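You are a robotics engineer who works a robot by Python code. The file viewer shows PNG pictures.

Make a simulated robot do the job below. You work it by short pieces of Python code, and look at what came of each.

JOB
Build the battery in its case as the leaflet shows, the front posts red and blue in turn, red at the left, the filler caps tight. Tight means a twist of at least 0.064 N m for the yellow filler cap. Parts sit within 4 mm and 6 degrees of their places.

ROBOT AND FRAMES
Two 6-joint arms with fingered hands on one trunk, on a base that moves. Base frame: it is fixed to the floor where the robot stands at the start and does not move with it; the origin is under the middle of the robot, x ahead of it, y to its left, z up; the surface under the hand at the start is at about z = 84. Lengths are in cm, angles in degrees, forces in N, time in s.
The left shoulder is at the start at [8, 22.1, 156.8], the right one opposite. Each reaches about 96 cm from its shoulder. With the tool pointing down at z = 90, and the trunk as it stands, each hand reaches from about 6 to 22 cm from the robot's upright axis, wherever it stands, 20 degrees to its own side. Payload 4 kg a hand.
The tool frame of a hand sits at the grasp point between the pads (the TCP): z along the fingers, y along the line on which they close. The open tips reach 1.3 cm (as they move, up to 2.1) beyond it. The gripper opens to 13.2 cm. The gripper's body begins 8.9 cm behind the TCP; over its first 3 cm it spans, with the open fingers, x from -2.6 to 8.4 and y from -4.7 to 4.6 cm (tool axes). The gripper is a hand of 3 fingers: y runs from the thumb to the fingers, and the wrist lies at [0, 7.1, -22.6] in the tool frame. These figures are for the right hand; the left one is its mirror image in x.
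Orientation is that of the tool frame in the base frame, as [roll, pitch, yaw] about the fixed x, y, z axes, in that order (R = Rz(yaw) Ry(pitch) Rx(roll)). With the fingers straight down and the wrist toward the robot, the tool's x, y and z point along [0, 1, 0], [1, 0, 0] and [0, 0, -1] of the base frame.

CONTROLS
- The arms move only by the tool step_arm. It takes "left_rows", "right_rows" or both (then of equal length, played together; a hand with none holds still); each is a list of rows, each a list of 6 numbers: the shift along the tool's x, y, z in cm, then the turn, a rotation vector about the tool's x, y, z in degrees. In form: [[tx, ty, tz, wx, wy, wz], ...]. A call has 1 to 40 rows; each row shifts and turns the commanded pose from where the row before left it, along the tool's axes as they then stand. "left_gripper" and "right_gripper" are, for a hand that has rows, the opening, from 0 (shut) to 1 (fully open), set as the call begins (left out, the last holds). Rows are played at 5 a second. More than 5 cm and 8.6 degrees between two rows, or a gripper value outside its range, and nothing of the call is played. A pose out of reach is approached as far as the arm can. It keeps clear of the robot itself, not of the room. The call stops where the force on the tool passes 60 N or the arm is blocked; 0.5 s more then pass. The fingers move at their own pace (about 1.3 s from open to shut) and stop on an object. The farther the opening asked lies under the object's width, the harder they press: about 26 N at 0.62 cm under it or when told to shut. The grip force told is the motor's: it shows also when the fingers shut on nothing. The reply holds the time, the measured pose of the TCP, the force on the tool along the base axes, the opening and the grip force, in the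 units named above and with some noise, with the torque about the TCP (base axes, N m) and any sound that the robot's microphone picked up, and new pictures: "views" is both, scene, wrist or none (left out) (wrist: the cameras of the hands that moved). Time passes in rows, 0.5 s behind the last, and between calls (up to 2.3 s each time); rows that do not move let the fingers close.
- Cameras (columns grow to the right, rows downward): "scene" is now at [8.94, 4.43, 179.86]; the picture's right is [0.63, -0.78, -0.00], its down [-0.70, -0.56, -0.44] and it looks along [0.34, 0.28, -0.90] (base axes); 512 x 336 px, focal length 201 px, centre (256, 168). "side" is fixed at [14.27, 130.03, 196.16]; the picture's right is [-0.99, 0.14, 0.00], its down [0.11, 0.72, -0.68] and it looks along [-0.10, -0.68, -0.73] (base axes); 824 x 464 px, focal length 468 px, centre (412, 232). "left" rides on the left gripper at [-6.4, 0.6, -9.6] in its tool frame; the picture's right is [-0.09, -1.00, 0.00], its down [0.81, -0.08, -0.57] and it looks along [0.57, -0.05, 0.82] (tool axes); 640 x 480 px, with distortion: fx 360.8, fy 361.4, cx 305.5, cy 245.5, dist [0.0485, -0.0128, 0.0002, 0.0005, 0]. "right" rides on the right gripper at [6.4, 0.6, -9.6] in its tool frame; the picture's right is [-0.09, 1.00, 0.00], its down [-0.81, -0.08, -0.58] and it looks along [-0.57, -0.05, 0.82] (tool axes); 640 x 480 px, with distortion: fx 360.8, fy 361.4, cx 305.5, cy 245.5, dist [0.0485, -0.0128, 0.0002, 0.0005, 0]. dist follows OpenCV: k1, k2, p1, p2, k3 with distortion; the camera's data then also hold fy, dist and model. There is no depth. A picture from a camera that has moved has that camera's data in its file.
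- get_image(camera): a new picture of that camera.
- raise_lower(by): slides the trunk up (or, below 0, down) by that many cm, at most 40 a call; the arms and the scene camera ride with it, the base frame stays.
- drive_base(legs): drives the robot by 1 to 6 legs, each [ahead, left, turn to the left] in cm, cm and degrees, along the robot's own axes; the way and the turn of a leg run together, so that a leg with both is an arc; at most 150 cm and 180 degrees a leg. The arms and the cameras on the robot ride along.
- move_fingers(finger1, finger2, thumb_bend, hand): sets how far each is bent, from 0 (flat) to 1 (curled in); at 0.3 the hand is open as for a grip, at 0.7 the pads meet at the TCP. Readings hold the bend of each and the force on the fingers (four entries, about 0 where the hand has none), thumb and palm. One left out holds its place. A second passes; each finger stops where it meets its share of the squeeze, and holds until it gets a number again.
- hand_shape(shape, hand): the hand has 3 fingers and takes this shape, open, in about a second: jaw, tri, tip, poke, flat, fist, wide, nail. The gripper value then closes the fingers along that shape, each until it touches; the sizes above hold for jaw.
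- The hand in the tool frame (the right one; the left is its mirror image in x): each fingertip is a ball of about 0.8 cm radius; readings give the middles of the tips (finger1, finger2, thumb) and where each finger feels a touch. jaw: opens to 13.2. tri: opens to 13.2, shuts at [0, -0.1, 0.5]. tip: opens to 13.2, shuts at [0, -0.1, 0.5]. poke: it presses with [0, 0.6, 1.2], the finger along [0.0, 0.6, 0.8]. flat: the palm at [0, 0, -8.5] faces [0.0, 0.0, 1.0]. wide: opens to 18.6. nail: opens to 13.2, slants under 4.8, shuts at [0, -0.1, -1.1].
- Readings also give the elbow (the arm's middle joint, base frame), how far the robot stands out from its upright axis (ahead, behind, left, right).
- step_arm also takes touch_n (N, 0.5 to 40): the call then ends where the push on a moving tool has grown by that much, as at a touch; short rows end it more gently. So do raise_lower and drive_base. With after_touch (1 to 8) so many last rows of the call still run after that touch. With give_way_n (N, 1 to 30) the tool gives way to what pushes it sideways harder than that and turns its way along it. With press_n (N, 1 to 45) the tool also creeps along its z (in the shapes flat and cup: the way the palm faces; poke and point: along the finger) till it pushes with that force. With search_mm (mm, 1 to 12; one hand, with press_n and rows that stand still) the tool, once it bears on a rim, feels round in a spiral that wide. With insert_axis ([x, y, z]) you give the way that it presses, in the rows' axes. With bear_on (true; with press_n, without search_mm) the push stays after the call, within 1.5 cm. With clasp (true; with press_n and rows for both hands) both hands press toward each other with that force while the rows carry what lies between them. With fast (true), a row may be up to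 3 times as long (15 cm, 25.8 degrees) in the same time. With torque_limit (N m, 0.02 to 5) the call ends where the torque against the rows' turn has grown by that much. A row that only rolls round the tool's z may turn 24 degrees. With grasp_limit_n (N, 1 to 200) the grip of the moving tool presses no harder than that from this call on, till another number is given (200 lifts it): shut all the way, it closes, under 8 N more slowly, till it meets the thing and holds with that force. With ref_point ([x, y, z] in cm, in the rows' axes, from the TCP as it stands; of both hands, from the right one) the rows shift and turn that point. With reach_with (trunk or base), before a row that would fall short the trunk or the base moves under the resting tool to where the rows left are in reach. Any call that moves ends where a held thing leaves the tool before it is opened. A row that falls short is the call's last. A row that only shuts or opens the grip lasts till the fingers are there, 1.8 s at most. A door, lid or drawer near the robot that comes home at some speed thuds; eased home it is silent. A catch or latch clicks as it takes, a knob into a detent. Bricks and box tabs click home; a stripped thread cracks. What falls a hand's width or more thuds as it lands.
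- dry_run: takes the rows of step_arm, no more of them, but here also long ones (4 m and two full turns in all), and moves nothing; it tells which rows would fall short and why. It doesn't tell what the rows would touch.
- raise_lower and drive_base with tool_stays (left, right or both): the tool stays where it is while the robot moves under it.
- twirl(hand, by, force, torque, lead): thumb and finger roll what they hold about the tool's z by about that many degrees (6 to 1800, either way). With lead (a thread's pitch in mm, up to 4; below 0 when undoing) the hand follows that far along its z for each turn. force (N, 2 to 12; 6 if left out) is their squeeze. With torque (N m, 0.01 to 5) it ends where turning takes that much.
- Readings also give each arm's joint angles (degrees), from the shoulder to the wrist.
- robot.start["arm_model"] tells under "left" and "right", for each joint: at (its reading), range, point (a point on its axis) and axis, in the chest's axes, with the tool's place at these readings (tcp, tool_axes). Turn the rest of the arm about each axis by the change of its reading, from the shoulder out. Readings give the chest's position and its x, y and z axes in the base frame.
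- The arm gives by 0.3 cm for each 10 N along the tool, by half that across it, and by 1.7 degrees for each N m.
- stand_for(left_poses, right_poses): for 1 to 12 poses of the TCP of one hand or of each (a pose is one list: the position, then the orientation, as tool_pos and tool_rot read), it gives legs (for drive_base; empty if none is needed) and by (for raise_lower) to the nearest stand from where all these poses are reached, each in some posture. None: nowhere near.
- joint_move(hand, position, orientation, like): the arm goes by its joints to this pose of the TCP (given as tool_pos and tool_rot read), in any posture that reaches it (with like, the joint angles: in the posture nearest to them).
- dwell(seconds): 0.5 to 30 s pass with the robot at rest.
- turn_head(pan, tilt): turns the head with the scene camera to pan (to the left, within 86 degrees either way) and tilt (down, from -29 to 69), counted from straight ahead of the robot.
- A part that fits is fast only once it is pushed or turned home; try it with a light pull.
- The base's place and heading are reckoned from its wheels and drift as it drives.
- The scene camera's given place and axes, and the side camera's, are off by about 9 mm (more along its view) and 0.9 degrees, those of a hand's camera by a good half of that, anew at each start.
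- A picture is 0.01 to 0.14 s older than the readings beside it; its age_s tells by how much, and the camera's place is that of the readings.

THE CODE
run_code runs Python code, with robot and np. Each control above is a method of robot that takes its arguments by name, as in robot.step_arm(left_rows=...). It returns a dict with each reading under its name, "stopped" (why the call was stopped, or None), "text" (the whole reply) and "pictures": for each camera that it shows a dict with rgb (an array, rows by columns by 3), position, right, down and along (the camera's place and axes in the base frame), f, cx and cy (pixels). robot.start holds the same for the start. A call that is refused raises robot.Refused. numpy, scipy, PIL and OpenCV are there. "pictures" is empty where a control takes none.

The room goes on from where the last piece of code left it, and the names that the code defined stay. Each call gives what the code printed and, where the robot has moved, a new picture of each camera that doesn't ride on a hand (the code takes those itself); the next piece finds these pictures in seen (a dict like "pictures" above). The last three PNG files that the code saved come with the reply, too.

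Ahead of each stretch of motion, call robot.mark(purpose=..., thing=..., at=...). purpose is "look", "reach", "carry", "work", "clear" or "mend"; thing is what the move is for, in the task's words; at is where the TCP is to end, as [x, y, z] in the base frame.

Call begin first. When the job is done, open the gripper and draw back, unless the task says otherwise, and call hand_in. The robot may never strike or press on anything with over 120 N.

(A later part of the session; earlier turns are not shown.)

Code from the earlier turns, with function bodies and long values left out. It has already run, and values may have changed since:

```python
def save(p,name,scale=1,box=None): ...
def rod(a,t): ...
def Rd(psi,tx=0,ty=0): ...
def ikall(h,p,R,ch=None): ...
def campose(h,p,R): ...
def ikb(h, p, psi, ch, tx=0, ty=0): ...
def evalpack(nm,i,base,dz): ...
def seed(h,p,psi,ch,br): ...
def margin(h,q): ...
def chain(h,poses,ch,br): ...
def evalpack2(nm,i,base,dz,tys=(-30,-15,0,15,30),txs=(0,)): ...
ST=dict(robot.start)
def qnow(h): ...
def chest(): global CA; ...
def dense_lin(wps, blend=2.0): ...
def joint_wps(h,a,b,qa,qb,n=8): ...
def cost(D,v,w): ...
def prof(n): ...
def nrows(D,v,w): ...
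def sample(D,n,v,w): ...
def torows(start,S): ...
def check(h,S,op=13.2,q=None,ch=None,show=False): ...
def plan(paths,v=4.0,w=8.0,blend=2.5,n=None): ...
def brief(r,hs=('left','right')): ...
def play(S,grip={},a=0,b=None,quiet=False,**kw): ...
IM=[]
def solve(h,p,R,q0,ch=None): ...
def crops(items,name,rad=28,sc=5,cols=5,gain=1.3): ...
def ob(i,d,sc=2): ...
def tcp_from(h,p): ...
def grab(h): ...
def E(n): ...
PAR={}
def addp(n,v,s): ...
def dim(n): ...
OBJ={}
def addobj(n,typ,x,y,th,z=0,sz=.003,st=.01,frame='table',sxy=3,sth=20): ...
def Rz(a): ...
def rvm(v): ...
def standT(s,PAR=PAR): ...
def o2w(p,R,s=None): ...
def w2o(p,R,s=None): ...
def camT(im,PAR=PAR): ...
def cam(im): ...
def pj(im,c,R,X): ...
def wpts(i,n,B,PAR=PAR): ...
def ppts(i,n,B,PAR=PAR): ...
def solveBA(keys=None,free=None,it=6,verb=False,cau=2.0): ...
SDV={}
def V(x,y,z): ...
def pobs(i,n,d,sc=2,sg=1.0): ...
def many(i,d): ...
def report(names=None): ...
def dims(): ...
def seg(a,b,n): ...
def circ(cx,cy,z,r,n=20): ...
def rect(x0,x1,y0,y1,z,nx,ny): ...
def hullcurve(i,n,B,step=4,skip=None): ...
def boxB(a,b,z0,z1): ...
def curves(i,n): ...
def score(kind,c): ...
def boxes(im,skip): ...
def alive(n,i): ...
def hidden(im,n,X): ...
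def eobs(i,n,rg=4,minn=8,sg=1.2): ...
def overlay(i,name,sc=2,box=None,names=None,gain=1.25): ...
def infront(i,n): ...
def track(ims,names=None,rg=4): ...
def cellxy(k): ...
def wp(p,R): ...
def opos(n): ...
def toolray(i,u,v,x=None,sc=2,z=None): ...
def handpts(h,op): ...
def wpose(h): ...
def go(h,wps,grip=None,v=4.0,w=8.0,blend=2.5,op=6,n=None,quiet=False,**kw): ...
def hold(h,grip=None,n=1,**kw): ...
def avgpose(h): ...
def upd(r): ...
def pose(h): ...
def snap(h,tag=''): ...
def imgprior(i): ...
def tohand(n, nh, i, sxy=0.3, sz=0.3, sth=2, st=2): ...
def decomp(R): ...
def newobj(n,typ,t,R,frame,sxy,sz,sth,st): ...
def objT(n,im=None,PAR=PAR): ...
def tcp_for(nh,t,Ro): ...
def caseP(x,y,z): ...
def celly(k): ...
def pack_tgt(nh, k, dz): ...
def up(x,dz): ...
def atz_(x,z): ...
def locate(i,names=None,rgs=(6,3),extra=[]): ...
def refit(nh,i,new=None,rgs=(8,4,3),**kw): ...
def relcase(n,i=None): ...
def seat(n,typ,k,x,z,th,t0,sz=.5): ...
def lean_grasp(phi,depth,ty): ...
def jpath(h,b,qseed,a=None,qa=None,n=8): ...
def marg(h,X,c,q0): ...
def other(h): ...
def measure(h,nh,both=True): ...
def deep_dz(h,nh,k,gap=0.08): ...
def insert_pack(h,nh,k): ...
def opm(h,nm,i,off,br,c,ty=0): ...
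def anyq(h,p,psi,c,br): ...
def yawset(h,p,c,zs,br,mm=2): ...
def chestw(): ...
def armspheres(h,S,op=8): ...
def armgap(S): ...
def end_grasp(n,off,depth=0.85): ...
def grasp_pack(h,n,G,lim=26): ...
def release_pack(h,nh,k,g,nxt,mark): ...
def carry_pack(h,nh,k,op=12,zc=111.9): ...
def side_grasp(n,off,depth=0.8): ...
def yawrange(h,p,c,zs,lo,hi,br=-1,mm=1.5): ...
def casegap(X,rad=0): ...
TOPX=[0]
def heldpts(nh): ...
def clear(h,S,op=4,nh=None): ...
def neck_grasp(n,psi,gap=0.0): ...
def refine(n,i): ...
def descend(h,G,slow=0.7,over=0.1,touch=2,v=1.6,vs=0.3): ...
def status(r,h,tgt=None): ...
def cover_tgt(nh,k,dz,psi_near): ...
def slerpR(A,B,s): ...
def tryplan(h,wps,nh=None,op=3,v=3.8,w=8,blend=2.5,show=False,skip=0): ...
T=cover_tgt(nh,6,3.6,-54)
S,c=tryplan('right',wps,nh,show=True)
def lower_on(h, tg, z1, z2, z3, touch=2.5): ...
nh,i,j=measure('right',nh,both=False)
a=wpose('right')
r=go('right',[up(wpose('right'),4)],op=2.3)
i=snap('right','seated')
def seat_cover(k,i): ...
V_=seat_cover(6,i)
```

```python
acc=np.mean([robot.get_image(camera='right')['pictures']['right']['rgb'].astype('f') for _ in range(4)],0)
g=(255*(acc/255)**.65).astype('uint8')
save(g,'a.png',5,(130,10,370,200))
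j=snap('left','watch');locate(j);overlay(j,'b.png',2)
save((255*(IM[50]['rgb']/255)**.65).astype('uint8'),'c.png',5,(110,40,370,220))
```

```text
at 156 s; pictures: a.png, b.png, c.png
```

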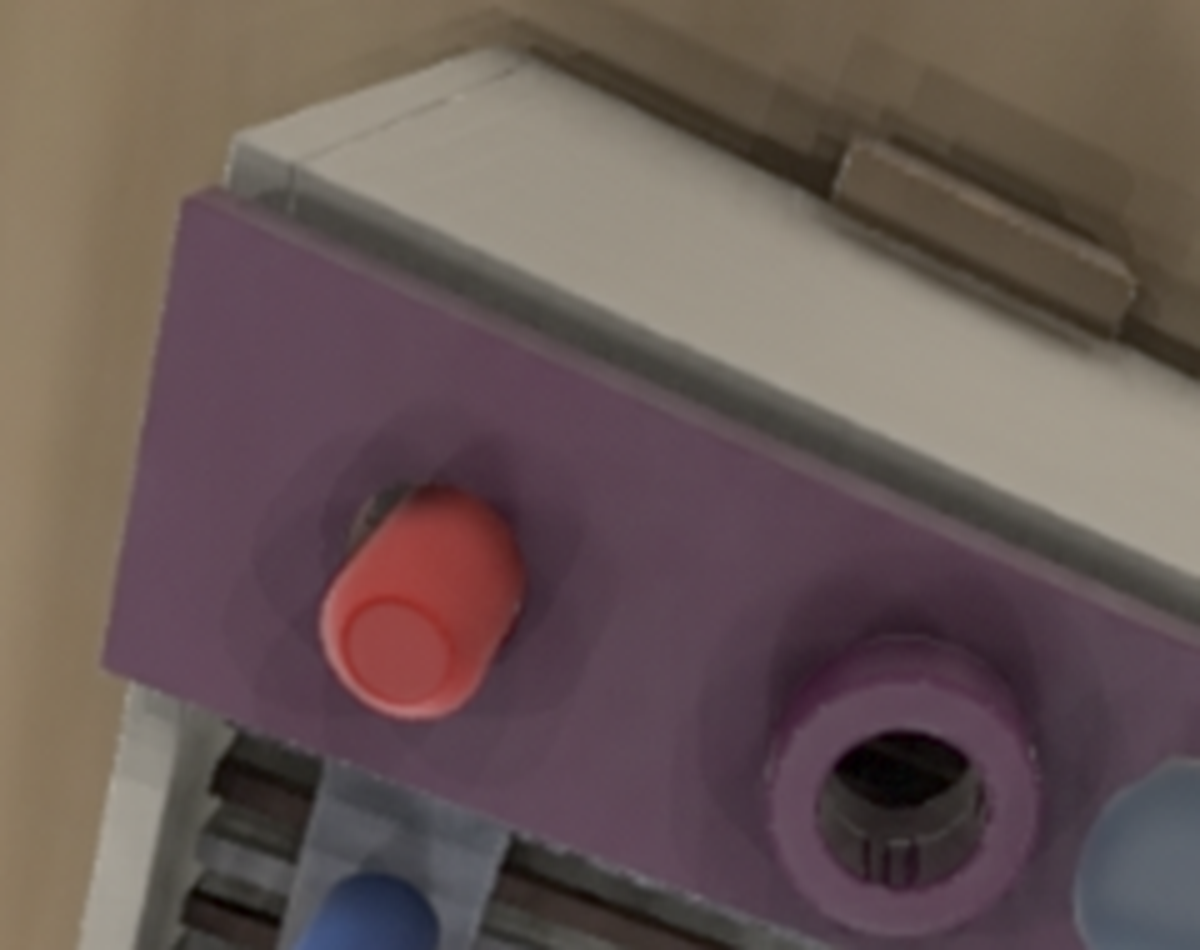

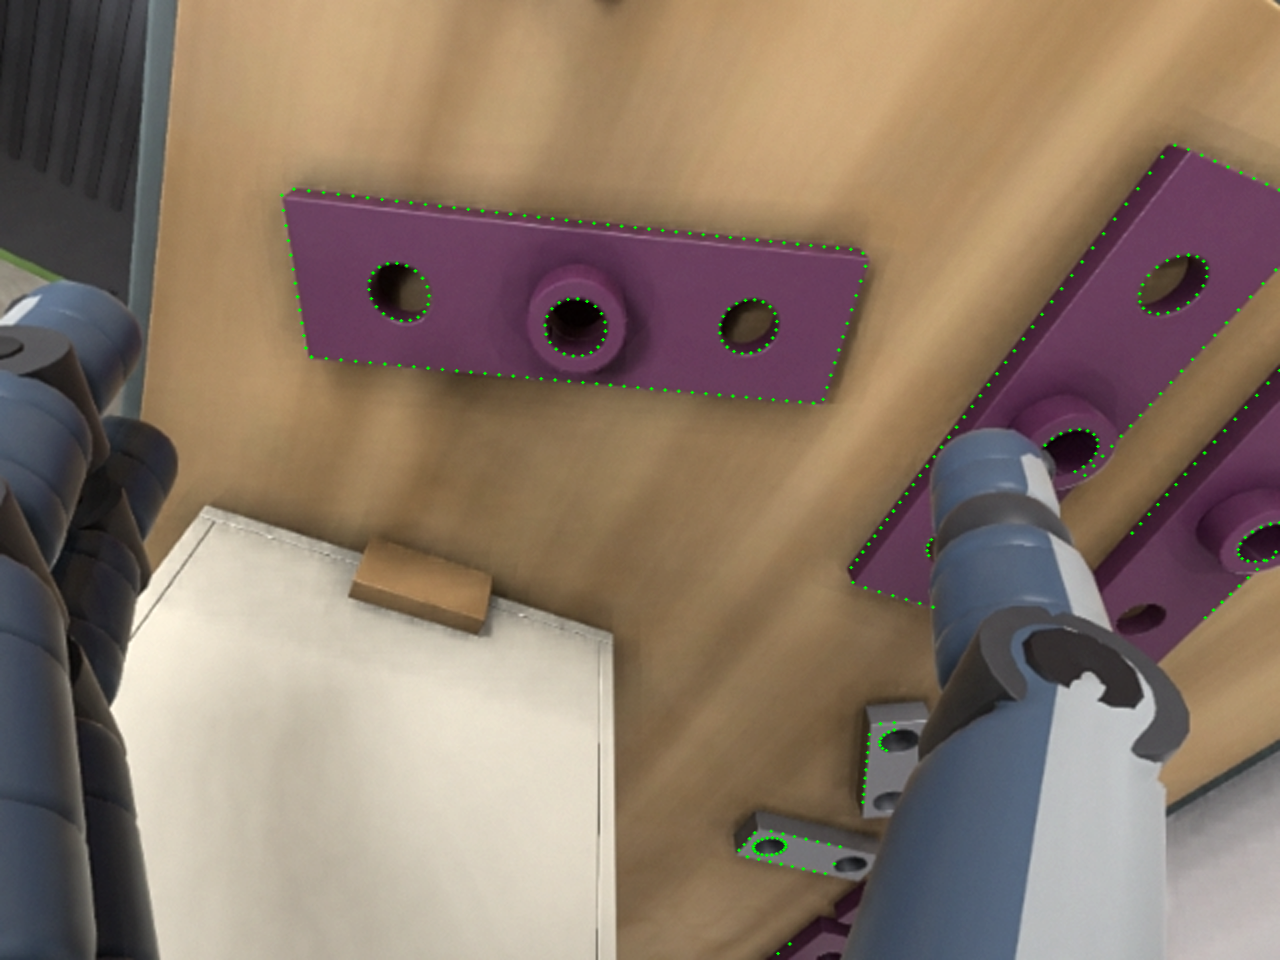

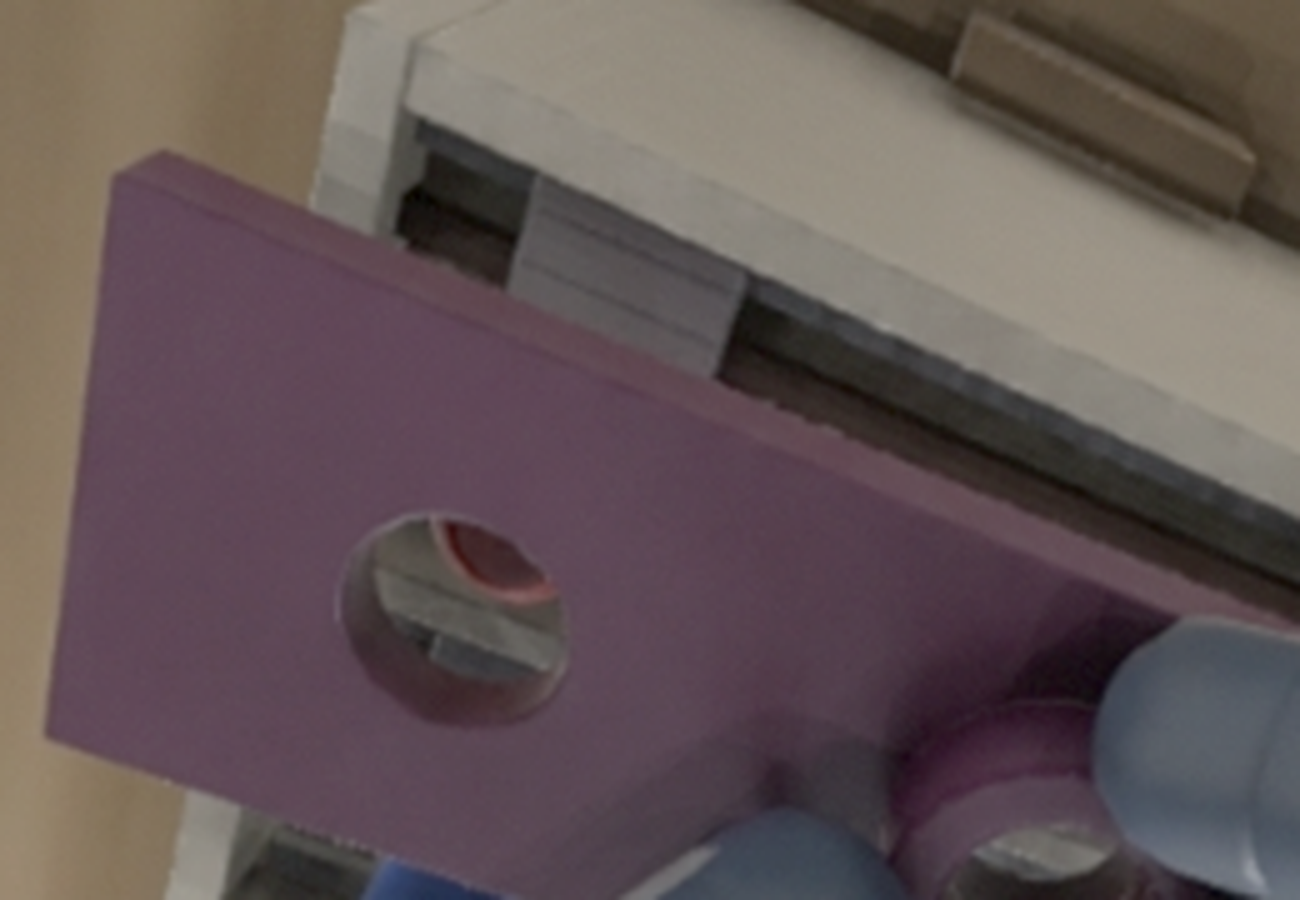

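```python
TOPX[0]=1.7
G1=neck_grasp('C1',-63);G=neck_grasp('C6',PAR['OC6'][3]-90);a=wpose('right')
robot.mark(purpose='reach',thing='covers for cells 2 and 1',at=list(np.round(wp(*G)[0],1)))
S=plan({'right':[wp(np.r_[62,25,103],slerpR(a[1],G1[1],.5)),wp(*up(G1,4))],'left':[wp(*up(G,2.5))]},blend=6)
print(check('right',S['right'],op=3.6),clear('right',S['right']),check('left',S['left']),armgap(S))
r=play(S,{'left':0.26,'right':0.26})
j=snap('right','overC1');locate(j);refine('C1',j)
i=snap('left','overC6');locate(i);refine('C6',i)
def pick_cover(h,n,psi):
    G=neck_grasp(n,psi);r=descend(h,G)
    if abs(wpose(h)[0][2]-G[0][2])>.35: raise Exception('not down')
    r=hold(h,0.0,grasp_limit_n=9);print(ST[h+'_fingertips'],ST[h+'_finger forces'])
    j=snap(h,'held'+n);locate(j,[m for m in OBJ if m!=n]);tohand(n,n+'h',j,st=1,sth=3,sz=.05);nh=refit(n+'h',j,rgs=(8,5,3));t,R=objT(nh,IM[j]);print(t,np.round(decomp(R),2),wpose(h)[0])
    return nh,j
nh,j=pick_cover('left','C6',PAR['OC6'][3]-90);overlay(j,'a.png',1.5)
a=wpose('left');T=cover_tgt(nh,2,3.6,-83)
wps=[up(a,6),(np.r_[46.6,52,104],slerpR(a[1],T[1],.6)),atz_(T,103.9),T]
S,c=tryplan('left',wps,nh)
```

```text
{'margin': np.float64(4.1), 'dq': np.float64(11.4), 'zmin': np.float64(89.8), 'wall': np.float64(1.8), 'q': array([-15.,  40.,  52.,   9., -53., 166.])} (np.float64(1.7), None) {'margin': np.float64(16.3), 'dq': np.float64(0.6), 'zmin': np.float64(88.3), 'wall': np.float64(25.9), 'q': array([   0.,  -12.,  120.,  -17.,  -72., -155.])} (np.float64(20.8), np.float64(36.1))
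right pos [75.97, 27.69, 91.3] rot [-179.9, -0.1, -62.9] F [-0.8, 1.2, -0.4] M [0.0, 0.0, 0.02] w 3.39 g 0.0 q [-15.  39.  54.   9. -54. 166.]
left pos [46.45, 55.5, 89.5] rot [-179.9, -0.3, -63.5] F [1.1, 0.5, -0.4] M [0.01, -0.01, 0.01] w 3.42 g 0.1 q [   0.  -12.  120.  -17.  -72. -154.]
OC1 [76.13 27.92 -0.   99.19 -0.   -0.  ] +- [0.01 0.01 0.   0.07 0.01 0.01]
I54 [-0.05  0.09 -0.01  0.04  0.01  0.05] +- [0.01 0.02 0.03 0.06 0.07 0.04]
OC6 [46.46 55.42  0.   26.24 -0.   -0.  ] +- [0.01 0.   0.   0.06 0.01 0.01]
I55 [-0.11 -0.08 -0.1   0.02  0.06  0.  ] +- [0.03 0.01 0.03 0.08 0.06 0.05]
left [46.61 55.49 87.26] rpy [179.7   0.1 -64.2] F [-0.9, 0.4, -0.3] M [-0.02, -0.02, 0.0] w 3.41 g 0.1 err [0.02 0.01 0.17] [-0.1  0.3 -0.4]
  STOPPED stopped in row 5 (left hand): the force on the tool changed by as much as was asked; the commanded pose now li
left [46.62 55.49 87.27] rpy [179.7   0.1 -64.2] F [0.3, 0.4, -0.6] M [0.0, -0.03, 0.0] w 1.47 g 6.3
   left_mean force [0.03, 0.01, 0.16]
   left_touch [[-0.59, 1.01, 0.48], [0.86, 0.92, 0.54], [0.19, -0.85, 0.43]]
[[-1.2, 1.4, 0.48], [1.26, 1.61, 0.54], [0.01, -1.67, 0.4]] [2.0, 3.8, 0.1, 0.0, 5.4, 0.0]
OC6h [ 0.1  -0.2  -2.01 90.89  0.14 -0.29] +- [0.02 0.02 0.03 0.22 0.42 0.72]
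[46.52 55.38 85.19] [26.69 -0.26  0.05] [46.67 55.56 87.19]
10 rows margin 5.7 wall 27.4 q [ -26.    3.  129.  -20.  -97. -157.] case gap (hand, part) (np.float64(1.8), np.float64(0.7)) arms (np.float64(9.1), np.float64(36.0))
at 162 s; pictures: scene, side, a.png
```

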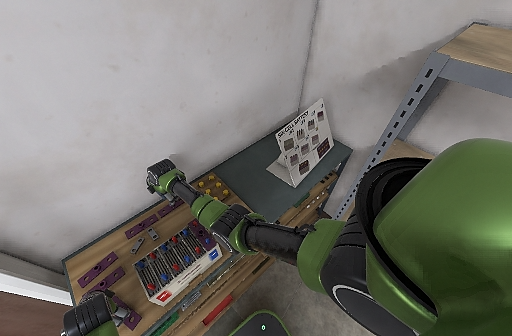

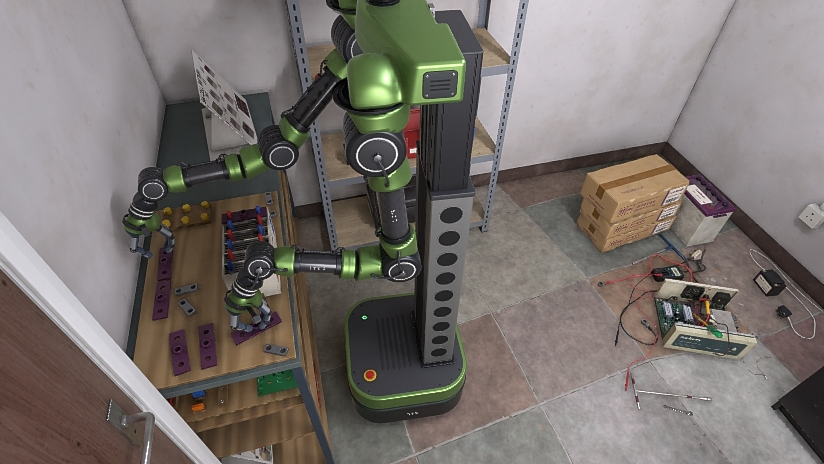

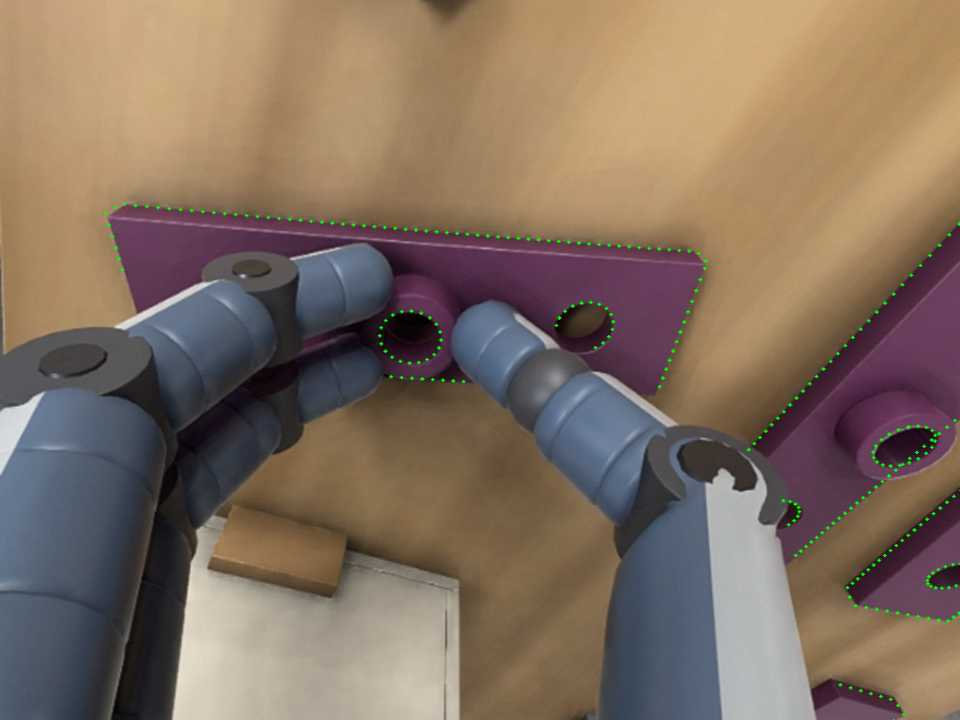

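```python
def carry_cover(h,nh,k,psi,S):
    robot.mark(purpose='carry',thing='cover for cell %d'%k,at=list(np.round(wp(*cover_tgt(nh,k,0,psi))[0],1)))
    r=play(S,quiet=True);status(r,h,cover_tgt(nh,k,3.6,psi))
    nh,i,j=measure(h,nh,both=False);print(celly(k),ST[h+'_finger forces']);return nh,i
nh,i=carry_cover('left',nh,2,-83,S);overlay(i,'a.png',1.5)
ok=abs(PAR['O'+nh][2]+2)<.25 and np.abs(PAR['O'+nh][4:]).max()<3
if ok:
    r,e=lower_on('left',lambda z:cover_tgt(nh,2,z,-83),3.3,2.2,0.12)
    nh,i,j=measure('left',nh,both=False);print(ST['left_finger forces']);overlay(i,'b.png',1.5)
```

```text
left [ 47.84  38.65 103.08] rpy [179.9   0.5 -83.3] F [-0.6, -0.2, -0.8] M [-0.04, -0.02, 0.0] w 1.44 g 6.6 err [-0.1  -0.04  0.23] [ 0.2 -0.   0.4]
   left_touch [[-0.57, 1.07, 0.54], [0.9, 1.16, 0.49], [0.14, -0.91, 0.5]]
OC6h_8 [ 0.11 -0.24 -2.02 92.5   0.42 -0.23] +- [0.02 0.03 0.03 0.27 0.58 0.71]
in case: [-0.21  5.86 15.8 ] [ 2.14  0.39 -0.2 ] tips [[-1.19, 1.34, 0.53], [1.26, 1.61, 0.54], [0.01, -1.67, 0.4]]
5.985584144570593 [2.5, 5.2, 0.0, 0.0, 6.1, 0.0]
left [48.05 38.71 99.48] rpy [179.9   0.4 -85.8] F [-0.1, 0.5, 0.1] M [0.0, 0.02, -0.04] w 1.53 g 7.3 err [0.06 0.01 0.11] [ 0.2 -0.3 -0.5]
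   left_touch [[-0.59, 1.03, 0.46], [0.87, 1.11, 0.53], [0.19, -0.91, 0.46]]
  STOPPED stopped in row 10 (left hand): the force on the tool changed by as much as was asked; the commanded pose now l
OC6h_9 [ 0.14 -0.22 -2.01 92.72  0.42 -0.15] +- [0.02 0.02 0.03 0.22 0.43 0.75]
in case: [ 0.    5.88 12.22] [-0.12  0.21 -0.19] tips [[-1.19, 1.34, 0.53], [1.26, 1.61, 0.54], [0.06, -1.64, 0.27]]
[2.7, 5.8, 0.0, 0.0, 7.0, 0.0]
at 168 s; pictures: scene, side, a.png, b.png
```

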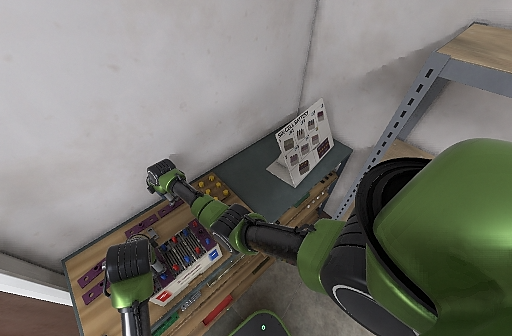

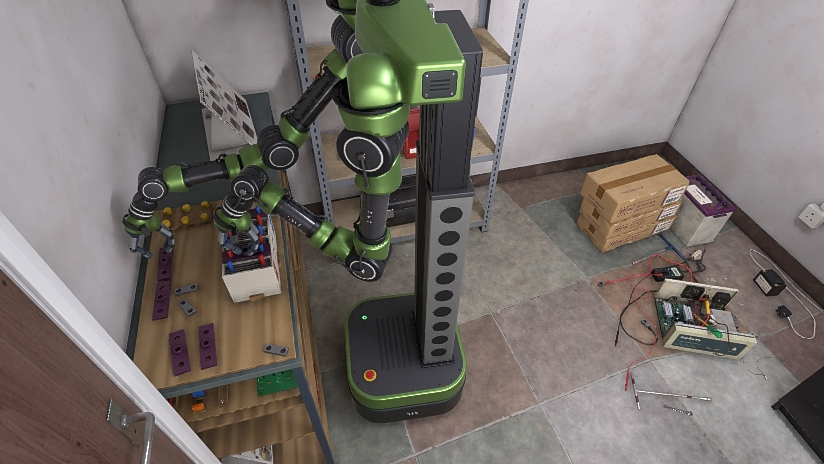

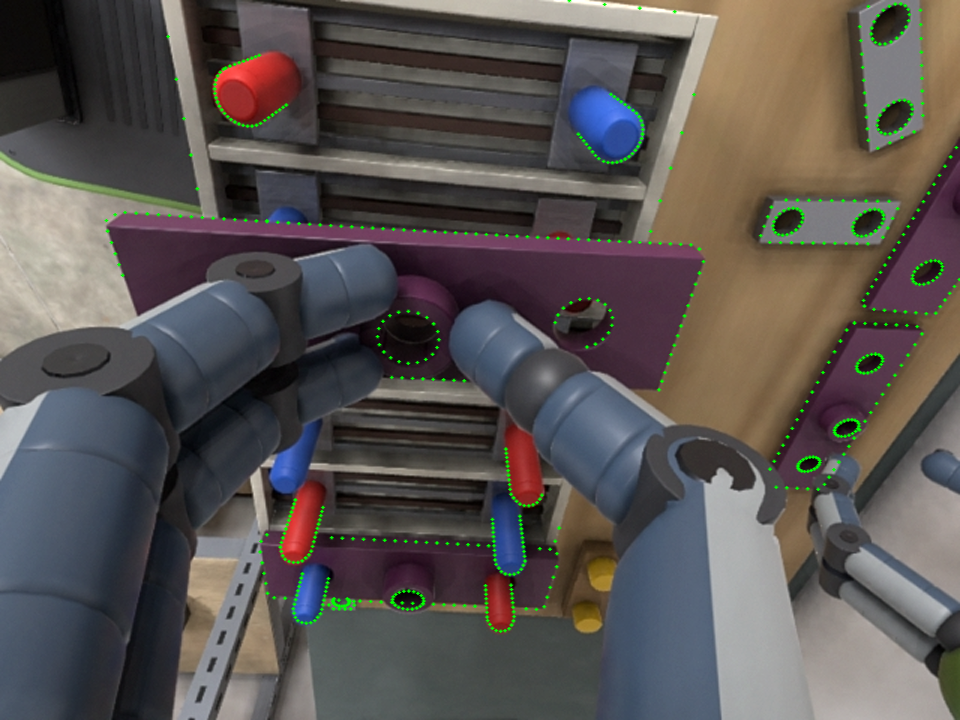

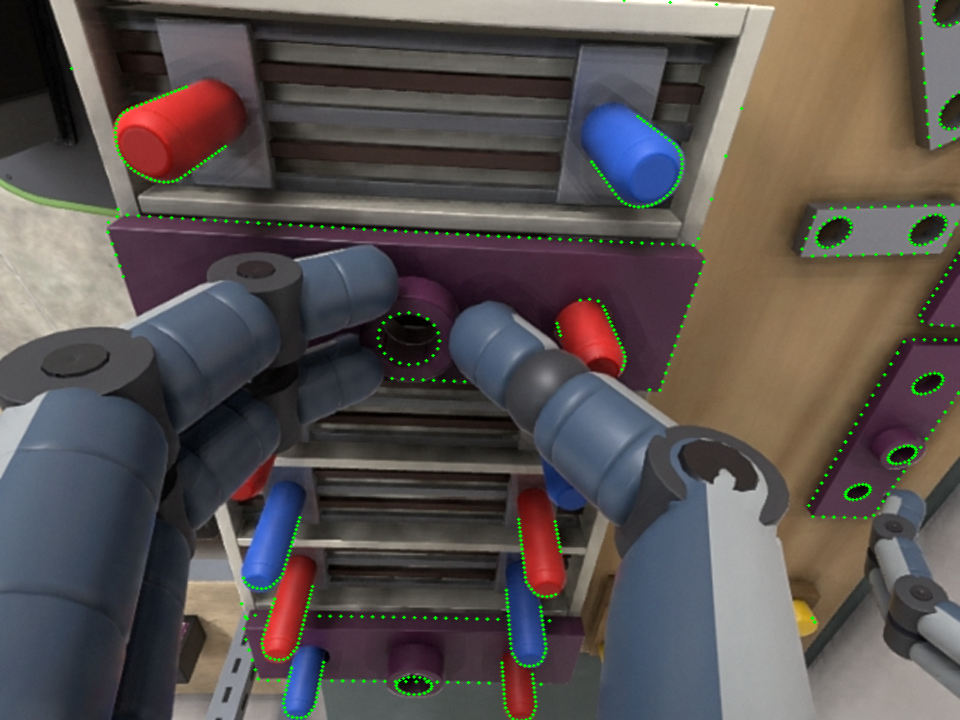

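```python
def release_cover(h,nh,k,nxt,mark,g=0.165,g2=0.26,wait=None):
    robot.mark(purpose='clear',thing='cover on cell %d'%k,at=list(np.round(pose(h)[0]+[0,0,4],1)))
    r=hold(h,g);OBJ[nh]['t1']=len(IM);V_=seat_cover(k,len(IM))
    r=go(h,[up(wpose(h),3.5)],op=2.3,quiet=True)
    i=snap(h,'seated');locate(i,[n for n in OBJ if n!=V_]);refit(V_,i,rgs=(6,3));print(V_,*relcase(V_))
    if nxt:
        robot.mark(**mark);S,c=tryplan(h,nxt,op=3.5,blend=4);assert c['margin']>0 and c['wall']>0
        r=play(S,{h:g2},quiet=True);status(r,h,nxt[-1])
    return i
def multi(n,ims=None,rg=3):
    ims=[m for m in (ims or range(len(IM))) if alive(n,m) and 'I%d'%m in PAR and infront(m,n)]
    for _ in range(2):
        ks=[('e',m,n) for m in ims if eobs(m,n,rg)>=8];solveBA(ks,['O'+n],it=2)
    print(n,[k[1] for k in ks],*relcase(n),np.round(SDV['O'+n],2))
G=neck_grasp('C5',PAR['OC5'][3]-90);a=wpose('left')
i=release_cover('left',nh,2,[(np.r_[52,52,102.5],Rd(-50)),(G[0]+[0,0,7],Rd(2)),up(G,2.8)],dict(purpose='reach',thing='cover for cell 3',at=list(np.round(wp(*G)[0],1))))
j=snap('left','overC5');locate(j);refine('C5',j)
multi('V6');multi('V2');overlay(i,'a.png',2)
```

```text
left [48.02 38.7  99.54] rpy [-180.     0.4  -85.8] F [-1.3, 0.3, 0.2] M [0.01, -0.01, 0.04] w 2.01 g 0.2
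   left_mean force [-0.3, 0.05, 0.04]
   left_touch [None, None, [-0.03, -3.55, -0.6]]
OV2 [47.76 38.45 97.48  7.27 -0.06 -0.1 ] +- [0.02 0.02 0.04 0.21 0.53 0.39]
V2 [-0.02  5.84 12.26] [ 0.06 -0.08 -0.09]
15 rows margin 6.9 wall 14.6 q [  -0.   19.   85.  -41. -108.  -90.] case gap (hand, part) (np.float64(1.5), None) arms (np.float64(10.1), np.float64(36.0))
left [58.8  59.09 89.67] rpy [179.7   0.1  12.1] F [-0.5, 0.5, 0.7] M [0.02, 0.01, -0.01] w 3.22 g 0.1 err [ 0.   -0.17 -0.21] [-0.3  0.1 -0.1]
OC5 [ 58.82  59.1    0.   102.17  -0.    -0.  ] +- [0.   0.01 0.   0.07 0.01 0.01]
I60 [-0.05  0.07  0.02 -0.01  0.01  0.03] +- [0.02 0.02 0.03 0.08 0.08 0.07]
V6 [52, 57, 58, 59] [  0.2  -10.01  12.2 ] [ 0.09 -0.52  0.07] [0.01 0.01 0.01 0.16 0.33 0.18]
V2 [59] [-0.02  5.84 12.26] [ 0.08 -0.07 -0.08] [0.02 0.02 0.04 0.21 0.53 0.39]
at 173 s; pictures: scene, side, a.png
```

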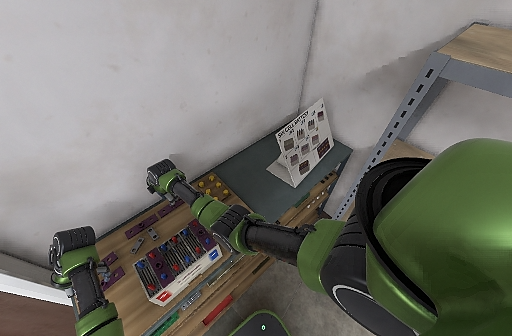

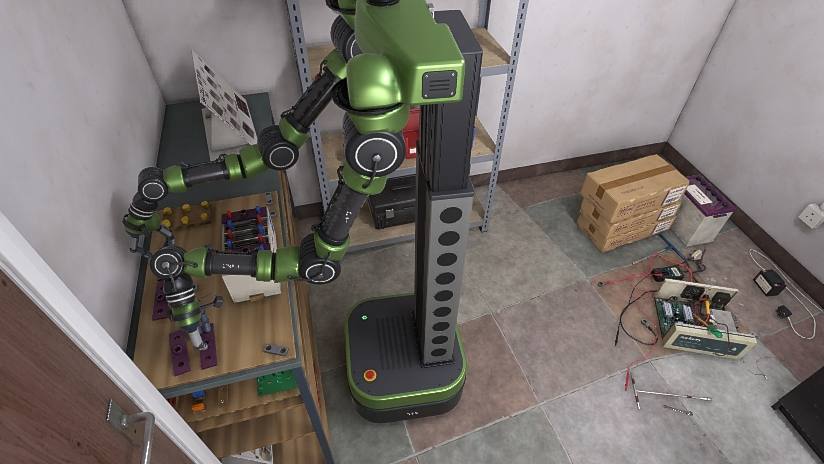

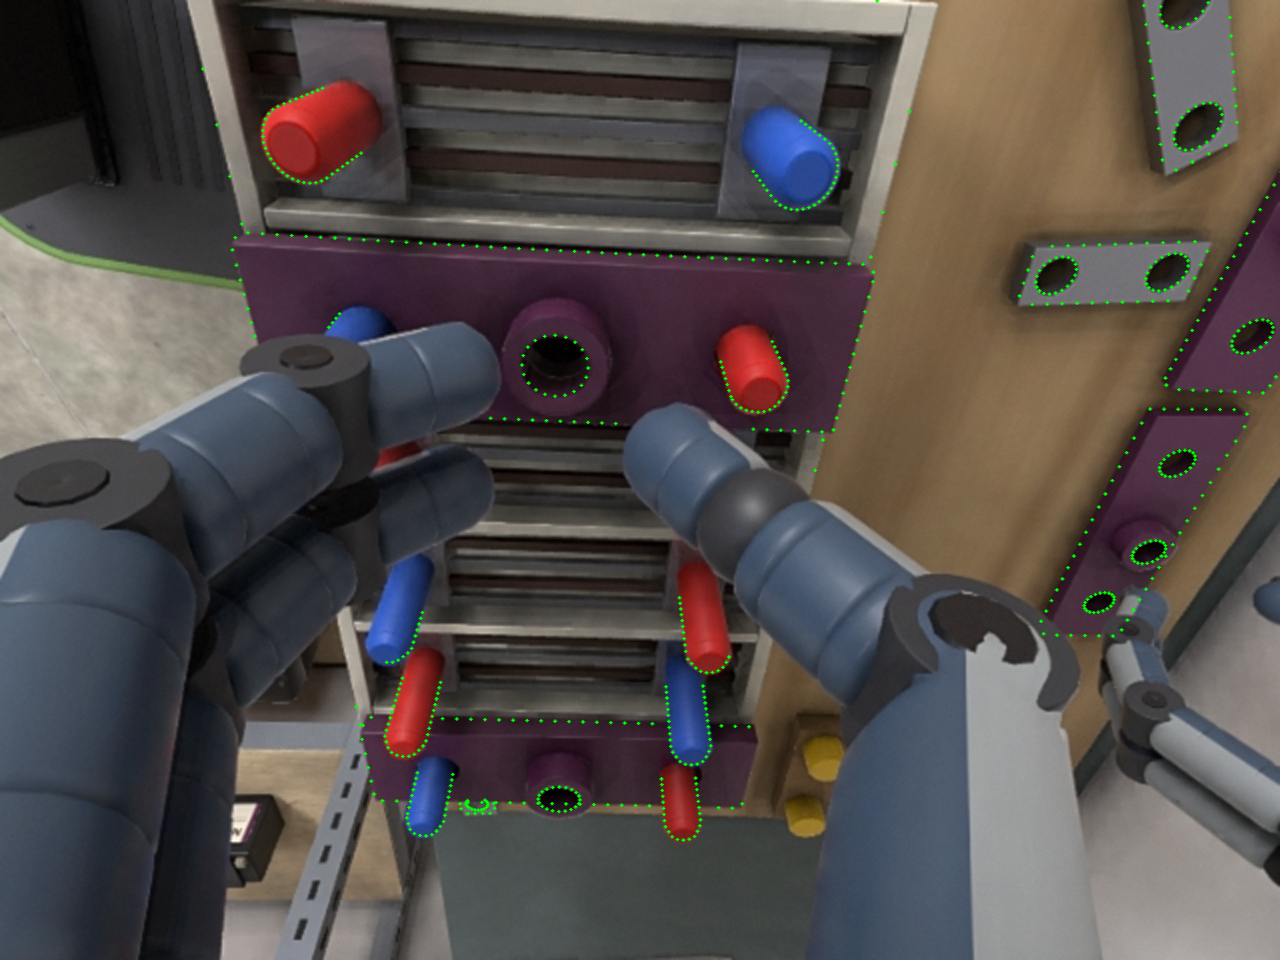

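```python
nh,j=pick_cover('left','C5',PAR['OC5'][3]-90)
a=wpose('left');T=cover_tgt(nh,3,3.6,-83)
wps=[up(a,3),(np.r_[57,54,99],slerpR(a[1],T[1],.45)),(np.r_[54,48.5,104.2],slerpR(a[1],T[1],.7)),atz_(T,103.9),T]
S,c=tryplan('left',wps,nh);assert c['margin']>0
nh,i=carry_cover('left',nh,3,-83,S);overlay(i,'a.png',1.5)
```

```text
left [58.8  59.33 87.22] rpy [179.9  -0.2  12. ] F [1.0, -0.3, 0.2] M [0.0, 0.0, -0.04] w 3.31 g 0.1 err [0.01 0.08 0.14] [-0.  -0.2 -0.2]
   left_touch [None, None, [-0.19, -2.82, 1.61]]
  STOPPED stopped in row 5 (left hand): the force on the tool changed by as much as was asked; the commanded pose now li
left [58.78 59.35 87.21] rpy [179.8  -0.2  12. ] F [0.8, 0.3, 0.1] M [0.02, 0.0, -0.03] w 1.52 g 5.9
   left_mean force [0.08, -0.07, 0.14]
   left_touch [[-0.71, 1.02, 0.48], [0.91, 1.02, 0.52], [0.14, -0.82, 0.54]]
[[-1.17, 1.55, 0.45], [1.21, 1.61, 0.55], [0.0, -1.56, 0.45]] [2.7, 3.7, 0.0, 0.1, 6.2, 0.0]
OC5h [ 0.01 -0.2  -2.   89.96  0.03  0.08] +- [0.02 0.02 0.03 0.21 0.38 0.71]
[58.87 59.15 85.19] [101.96  -0.1   -0.17] [58.81 59.34 87.19]
15 rows margin 7.6 wall 14.7 q [ -31.    6.  126.  -23.  -98. -152.] case gap (hand, part) (np.float64(1.8), np.float64(0.0)) arms (np.float64(5.2), np.float64(36.0))
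left [ 48.52  34.54 102.97] rpy [179.8   0.  -82.4] F [0.1, -0.4, 0.2] M [0.02, 0.0, 0.02] w 1.52 g 6.4 err [ 0.06 -0.12  0.14] [0.1 0.1 0.3]
   left_touch [[-0.71, 1.03, 0.45], [0.9, 1.03, 0.48], [0.07, -0.84, 0.45]]
OC5h_10 [ 0.07 -0.22 -2.02 90.68 -0.17 -0.52] +- [0.02 0.03 0.02 0.26 0.56 0.74]
in case: [ 0.01  1.72 15.7 ] [ 1.14 -0.48  0.44] tips [[-1.17, 1.55, 0.45], [1.21, 1.61, 0.55], [0.0, -1.56, 0.45]]
1.9951947148568645 [2.4, 3.9, 0.0, 0.2, 5.6, 0.0]
at 181 s; pictures: scene, side, a.png
```

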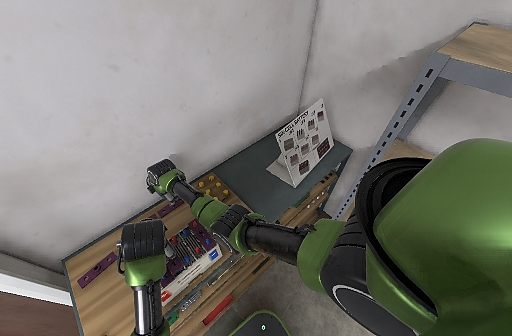

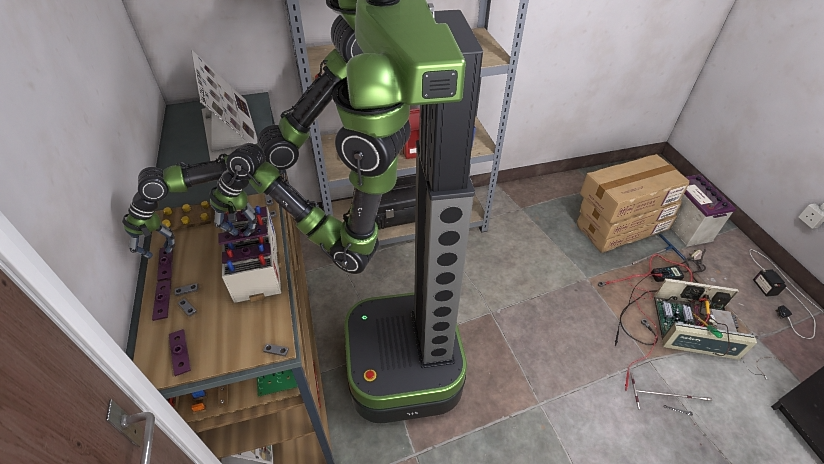

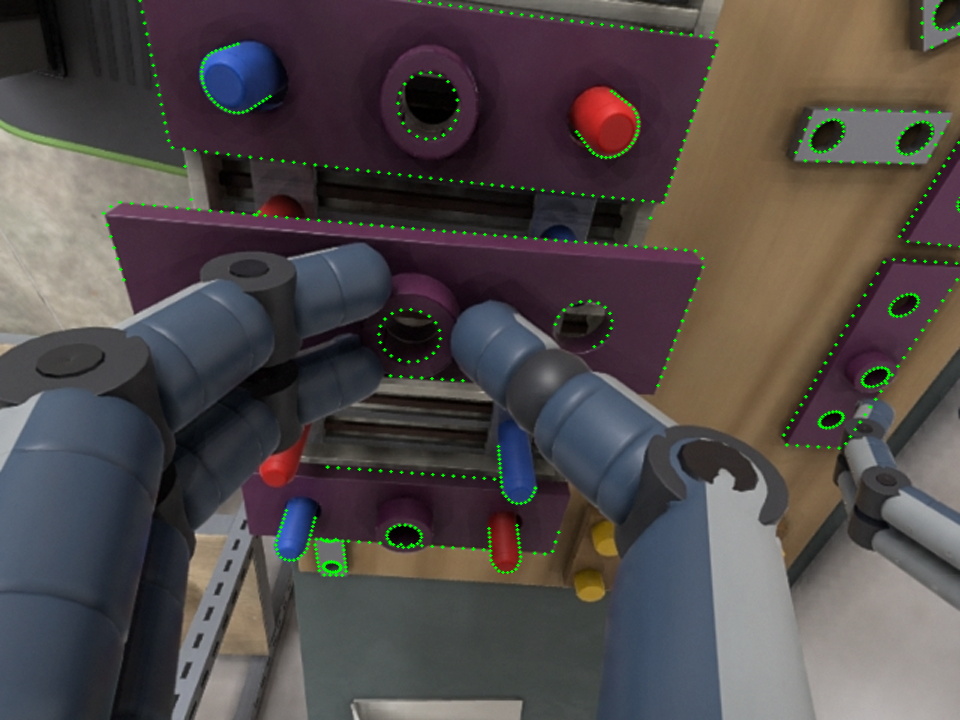

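```python
multi('V2')
def ctg(z):
    T=cover_tgt(nh,3,z,-83);return T[0]+[0,-.03,0],T[1]
r,e=lower_on('left',ctg,3.3,2.2,0.15)
nh,i,j=measure('left',nh,both=False)
assert e<0.4
robot.mark(purpose='work',thing='press the cover of cell 3 home',at=list(np.round(pose('left')[0],1)))
r=hold('left',n=7,press_n=12);print(r['text'][:200]);print(ST['left_finger forces'])
nh,i,j=measure('left',nh,both=False);overlay(i,'a.png',2)
```

```text
V2 [59, 62] [-0.02  5.83 12.25] [ 0.08 -0.07 -0.17] [0.01 0.01 0.02 0.13 0.46 0.29]
left [48.51 34.87 99.54] rpy [-179.6    0.7  -83.7] F [0.8, 0.0, 2.7] M [-0.04, -0.01, 0.01] w 1.51 g 7.7 err [0.04 0.19 0.13] [ 0.2 -0.2 -0.3]
   left_touch [[-0.65, 0.92, 0.49], [1.04, 1.1, 0.64], [0.16, -1.05, 0.51]]
  STOPPED stopped in row 10 (left hand): the force on the tool changed by as much as was asked; the commanded pose now l
OC5h_11 [ 0.15 -0.2  -2.02 91.08 -0.49 -0.76] +- [0.02 0.01 0.02 0.38 0.31 0.52]
in case: [ 0.08  1.96 12.2 ] [ 0.23 -0.02  0.22] tips [[-1.21, 1.42, 0.48], [1.21, 1.61, 0.55], [0.0, -1.56, 0.45]]
left [48.62 34.79 99.47] rpy [-179.5    0.5  -83.8] F [-1.6, -0.6, 10.7] M [-0.13, 0.11, -0.02] w 1.45 g 9.4
   left_mean force [-1.34, 0.32, 9.53]
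   left_touch [[-0.67, 1.03, 0.54], [1.14, 1.29, 1.12], [0.13, -1.07, 0.55]]
t: 185.2
left_tool_pos: [48.25, 34.75, 99.52]
left_tool_rot: [-179.5, 0.5, -83.7]
left_wrist_force: [-1.6, -0.6, 10.7]
left_mean force: [-1.34, 0.32, 9.53]
left_moment: [-0.13, 0.11, -0.02]
left_width
[3.5, 12.3, 0.0, 0.1, 10.2, 0.1]
OC5h_12 [ 0.15 -0.21 -2.   91.14 -0.52 -0.47] +- [0.02 0.02 0.02 0.37 0.33 0.53]
in case: [ 0.09  1.96 12.2 ] [0.21 0.06 0.19] tips [[-1.21, 1.42, 0.48], [1.21, 1.61, 0.55], [0.0, -1.56, 0.45]]
at 185 s; pictures: scene, side, a.png
```

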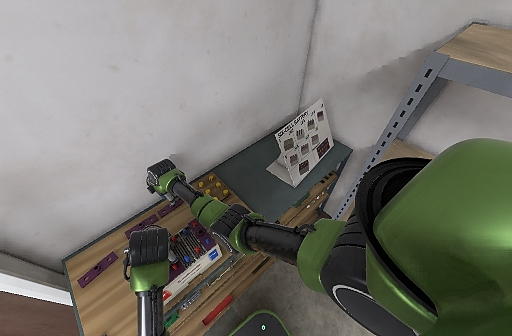

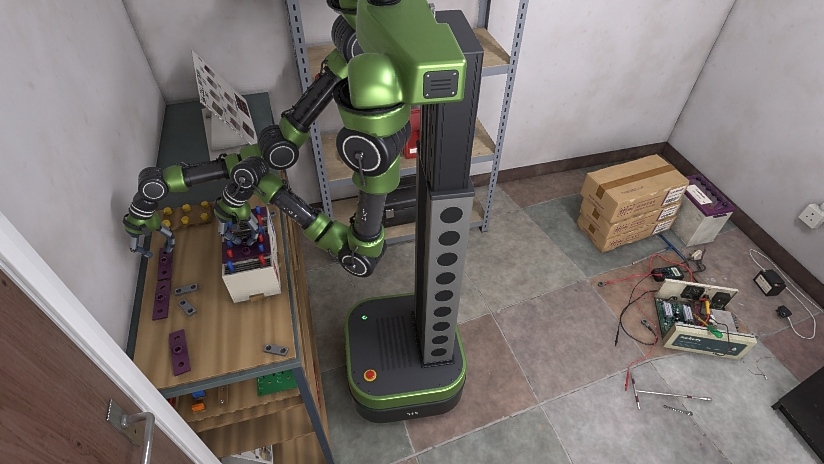

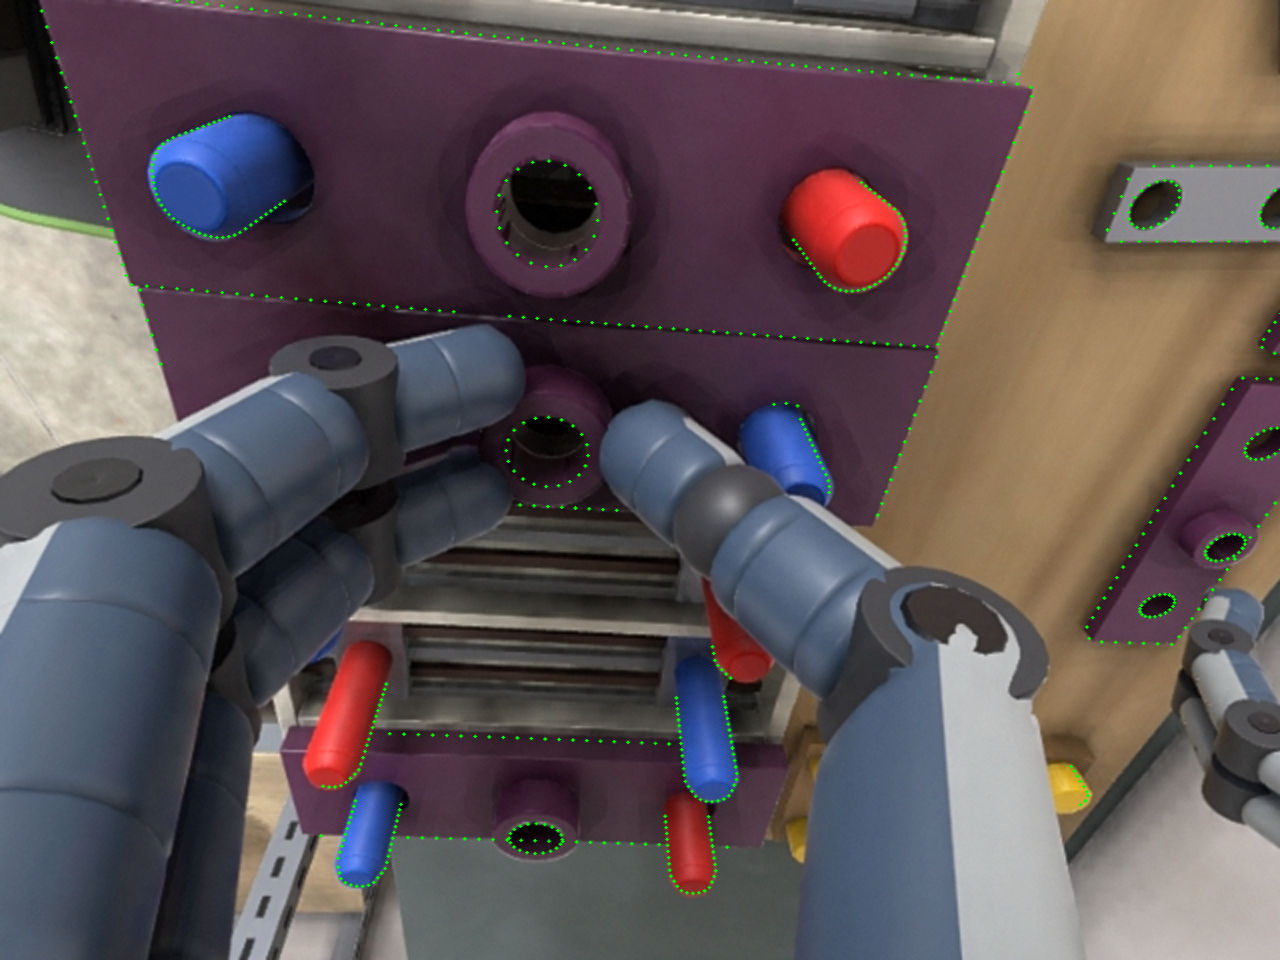

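```python
SEAT=12.22
def seat_cover(k,i):
    V_='V%d'%k;seat(V_,'cover',k,0,SEAT,0,i,sz=.1);OBJ[V_]['holes']=False;OBJ['Q%d'%k]['vis']=1.9;return V_
def tryplan(h,wps,nh=None,op=3,v=3.8,w=8,blend=2.5,show=False,skip=0,mins=(0.5,0.55)):
    S=plan({h:[wp(*x) for x in wps]},v=v,w=w,blend=blend);c=check(h,S[h],op=op,show=show)
    Sd=plan({h:[wp(*x) for x in wps]},v=v,w=w,blend=blend,n=60)[h];cl=clear(h,Sd[skip:],op,nh);ag=armgap(S)
    print(len(S[h]),'rows margin',c['margin'],'wall',c['wall'],'q',c['q'],'case gap (hand, part)',*cl,'arms',*ag)
    assert c['margin']>0 and c['wall']>0.5 and cl[0]>=mins[0] and (nh is None or cl[1]>=mins[1]) and ag[0]>2,'plan check failed'
    return S,c
G=neck_grasp('C4',PAR['OC4'][3]-90)
i=release_cover('left',nh,3,[(np.r_[56,49,102.8],Rd(-45)),(G[0]+[-.5,-1,7],Rd(8)),up(G,2.8)],dict(purpose='reach',thing='cover for cell 4',at=list(np.round(wp(*G)[0],1))))
j=snap('left','overC4');locate(j);refine('C4',j)
nh,j=pick_cover('left','C4',PAR['OC4'][3]-90)
a=wpose('left');T=cover_tgt(nh,4,3.6,-83)
wps=[up(a,3),(np.r_[63.5,54,99],slerpR(a[1],T[1],.35)),(np.r_[59.5,47,104.4],slerpR(a[1],T[1],.6)),atz_(T,104),T]
S,c=tryplan('left',wps,nh)
nh,i=carry_cover('left',nh,4,-83,S);overlay(i,'a.png',1.5)
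```

```text
left [48.53 34.85 99.56] rpy [-179.5    0.5  -83.8] F [-1.7, -0.7, 0.9] M [-0.05, -0.01, -0.02] w 2.11 g 0.2
   left_mean force [-0.49, -0.17, 0.58]
   left_touch [None, None, [-0.01, -3.34, -0.25]]
OV3 [48.38 34.58 97.45  6.94 -0.16  0.01] +- [0.01 0.02 0.03 0.33 0.46 0.32]
V3 [ 0.11  1.92 12.22] [-0.27 -0.16  0.03]
15 rows margin 9.0 wall 6.9 q [   1.   32.   64.  -40. -105.  -82.] case gap (hand, part) 1.1 None arms 6.0 36.0
left [65.52 60.3  90.16] rpy [-179.9    0.1   17.2] F [1.1, -0.1, 0.2] M [0.0, 0.0, 0.02] w 3.46 g 0.2 err [-0.28  0.14  0.28] [ 0.1  0.1 -0. ]
OC4 [ 65.83  60.01  -0.   107.19   0.    -0.  ] +- [0.   0.01 0.   0.07 0.01 0.01]
I66 [-0.    0.01 -0.09  0.    0.   -0.01] +- [0.02 0.02 0.04 0.08 0.08 0.07]
left [65.96 60.09 87.32] rpy [180.   -0.   17.1] F [0.4, 0.5, 0.3] M [-0.05, 0.01, -0.01] w 3.48 g 0.0 err [ 0.18 -0.06  0.24] [ 0.  -0.  -0.1]
   left_touch [None, [1.22, 2.41, 1.55], None]
  STOPPED stopped in row 5 (left hand): the force on the tool changed by as much as was asked; the commanded pose now li
left [65.91 60.12 87.29] rpy [-180.    -0.    17.1] F [-0.1, 0.3, -0.1] M [-0.06, 0.0, -0.02] w 1.70 g 9.0
   left_mean force [0.12, -0.11, 0.71]
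   left_touch [[-0.71, 0.91, 0.57], [0.84, 0.89, 0.5], [-0.01, -0.99, 0.51]]
[[-1.18, 1.43, 0.58], [1.15, 1.52, 0.55], [-0.02, -1.76, 0.32]] [4.1, 3.6, 0.0, 0.0, 7.1, 0.0]
OC4h [-0.04 -0.12 -2.   89.89 -0.04  0.03] +- [0.02 0.02 0.03 0.21 0.38 0.74]
[65.91 60.   85.29] [107.01  -0.03   0.02] [65.91 60.12 87.29]
16 rows margin 9.6 wall 6.8 q [ -36.    9.  121.  -26.  -98. -149.] case gap (hand, part) 1.8 0.7 arms 1.4 36.0
Traceback (most recent call last):
  File "code67", line 17, in <module>
    S,c=tryplan('left',wps,nh)
        ~~~~~~~^^^^^^^^^^^^^^^
  File "code67", line 9, in tryplan
    assert c['margin']>0 and c['wall']>0.5 and cl[0]>=mins[0] and (nh is None or cl[1]>=mins[1]) and ag[0]>2,'plan check failed'
           ^^^^^^^^^^^^^^^^^^^^^^^^^^^^^^^^^^^^^^^^^^^^^^^^^^^^^^^^^^^^^^^^^^^^^^^^^^^^^^^^^^^^^^^^^^^^^^^^^
AssertionError: plan check failed
at 195 s; pictures: scene, side
```

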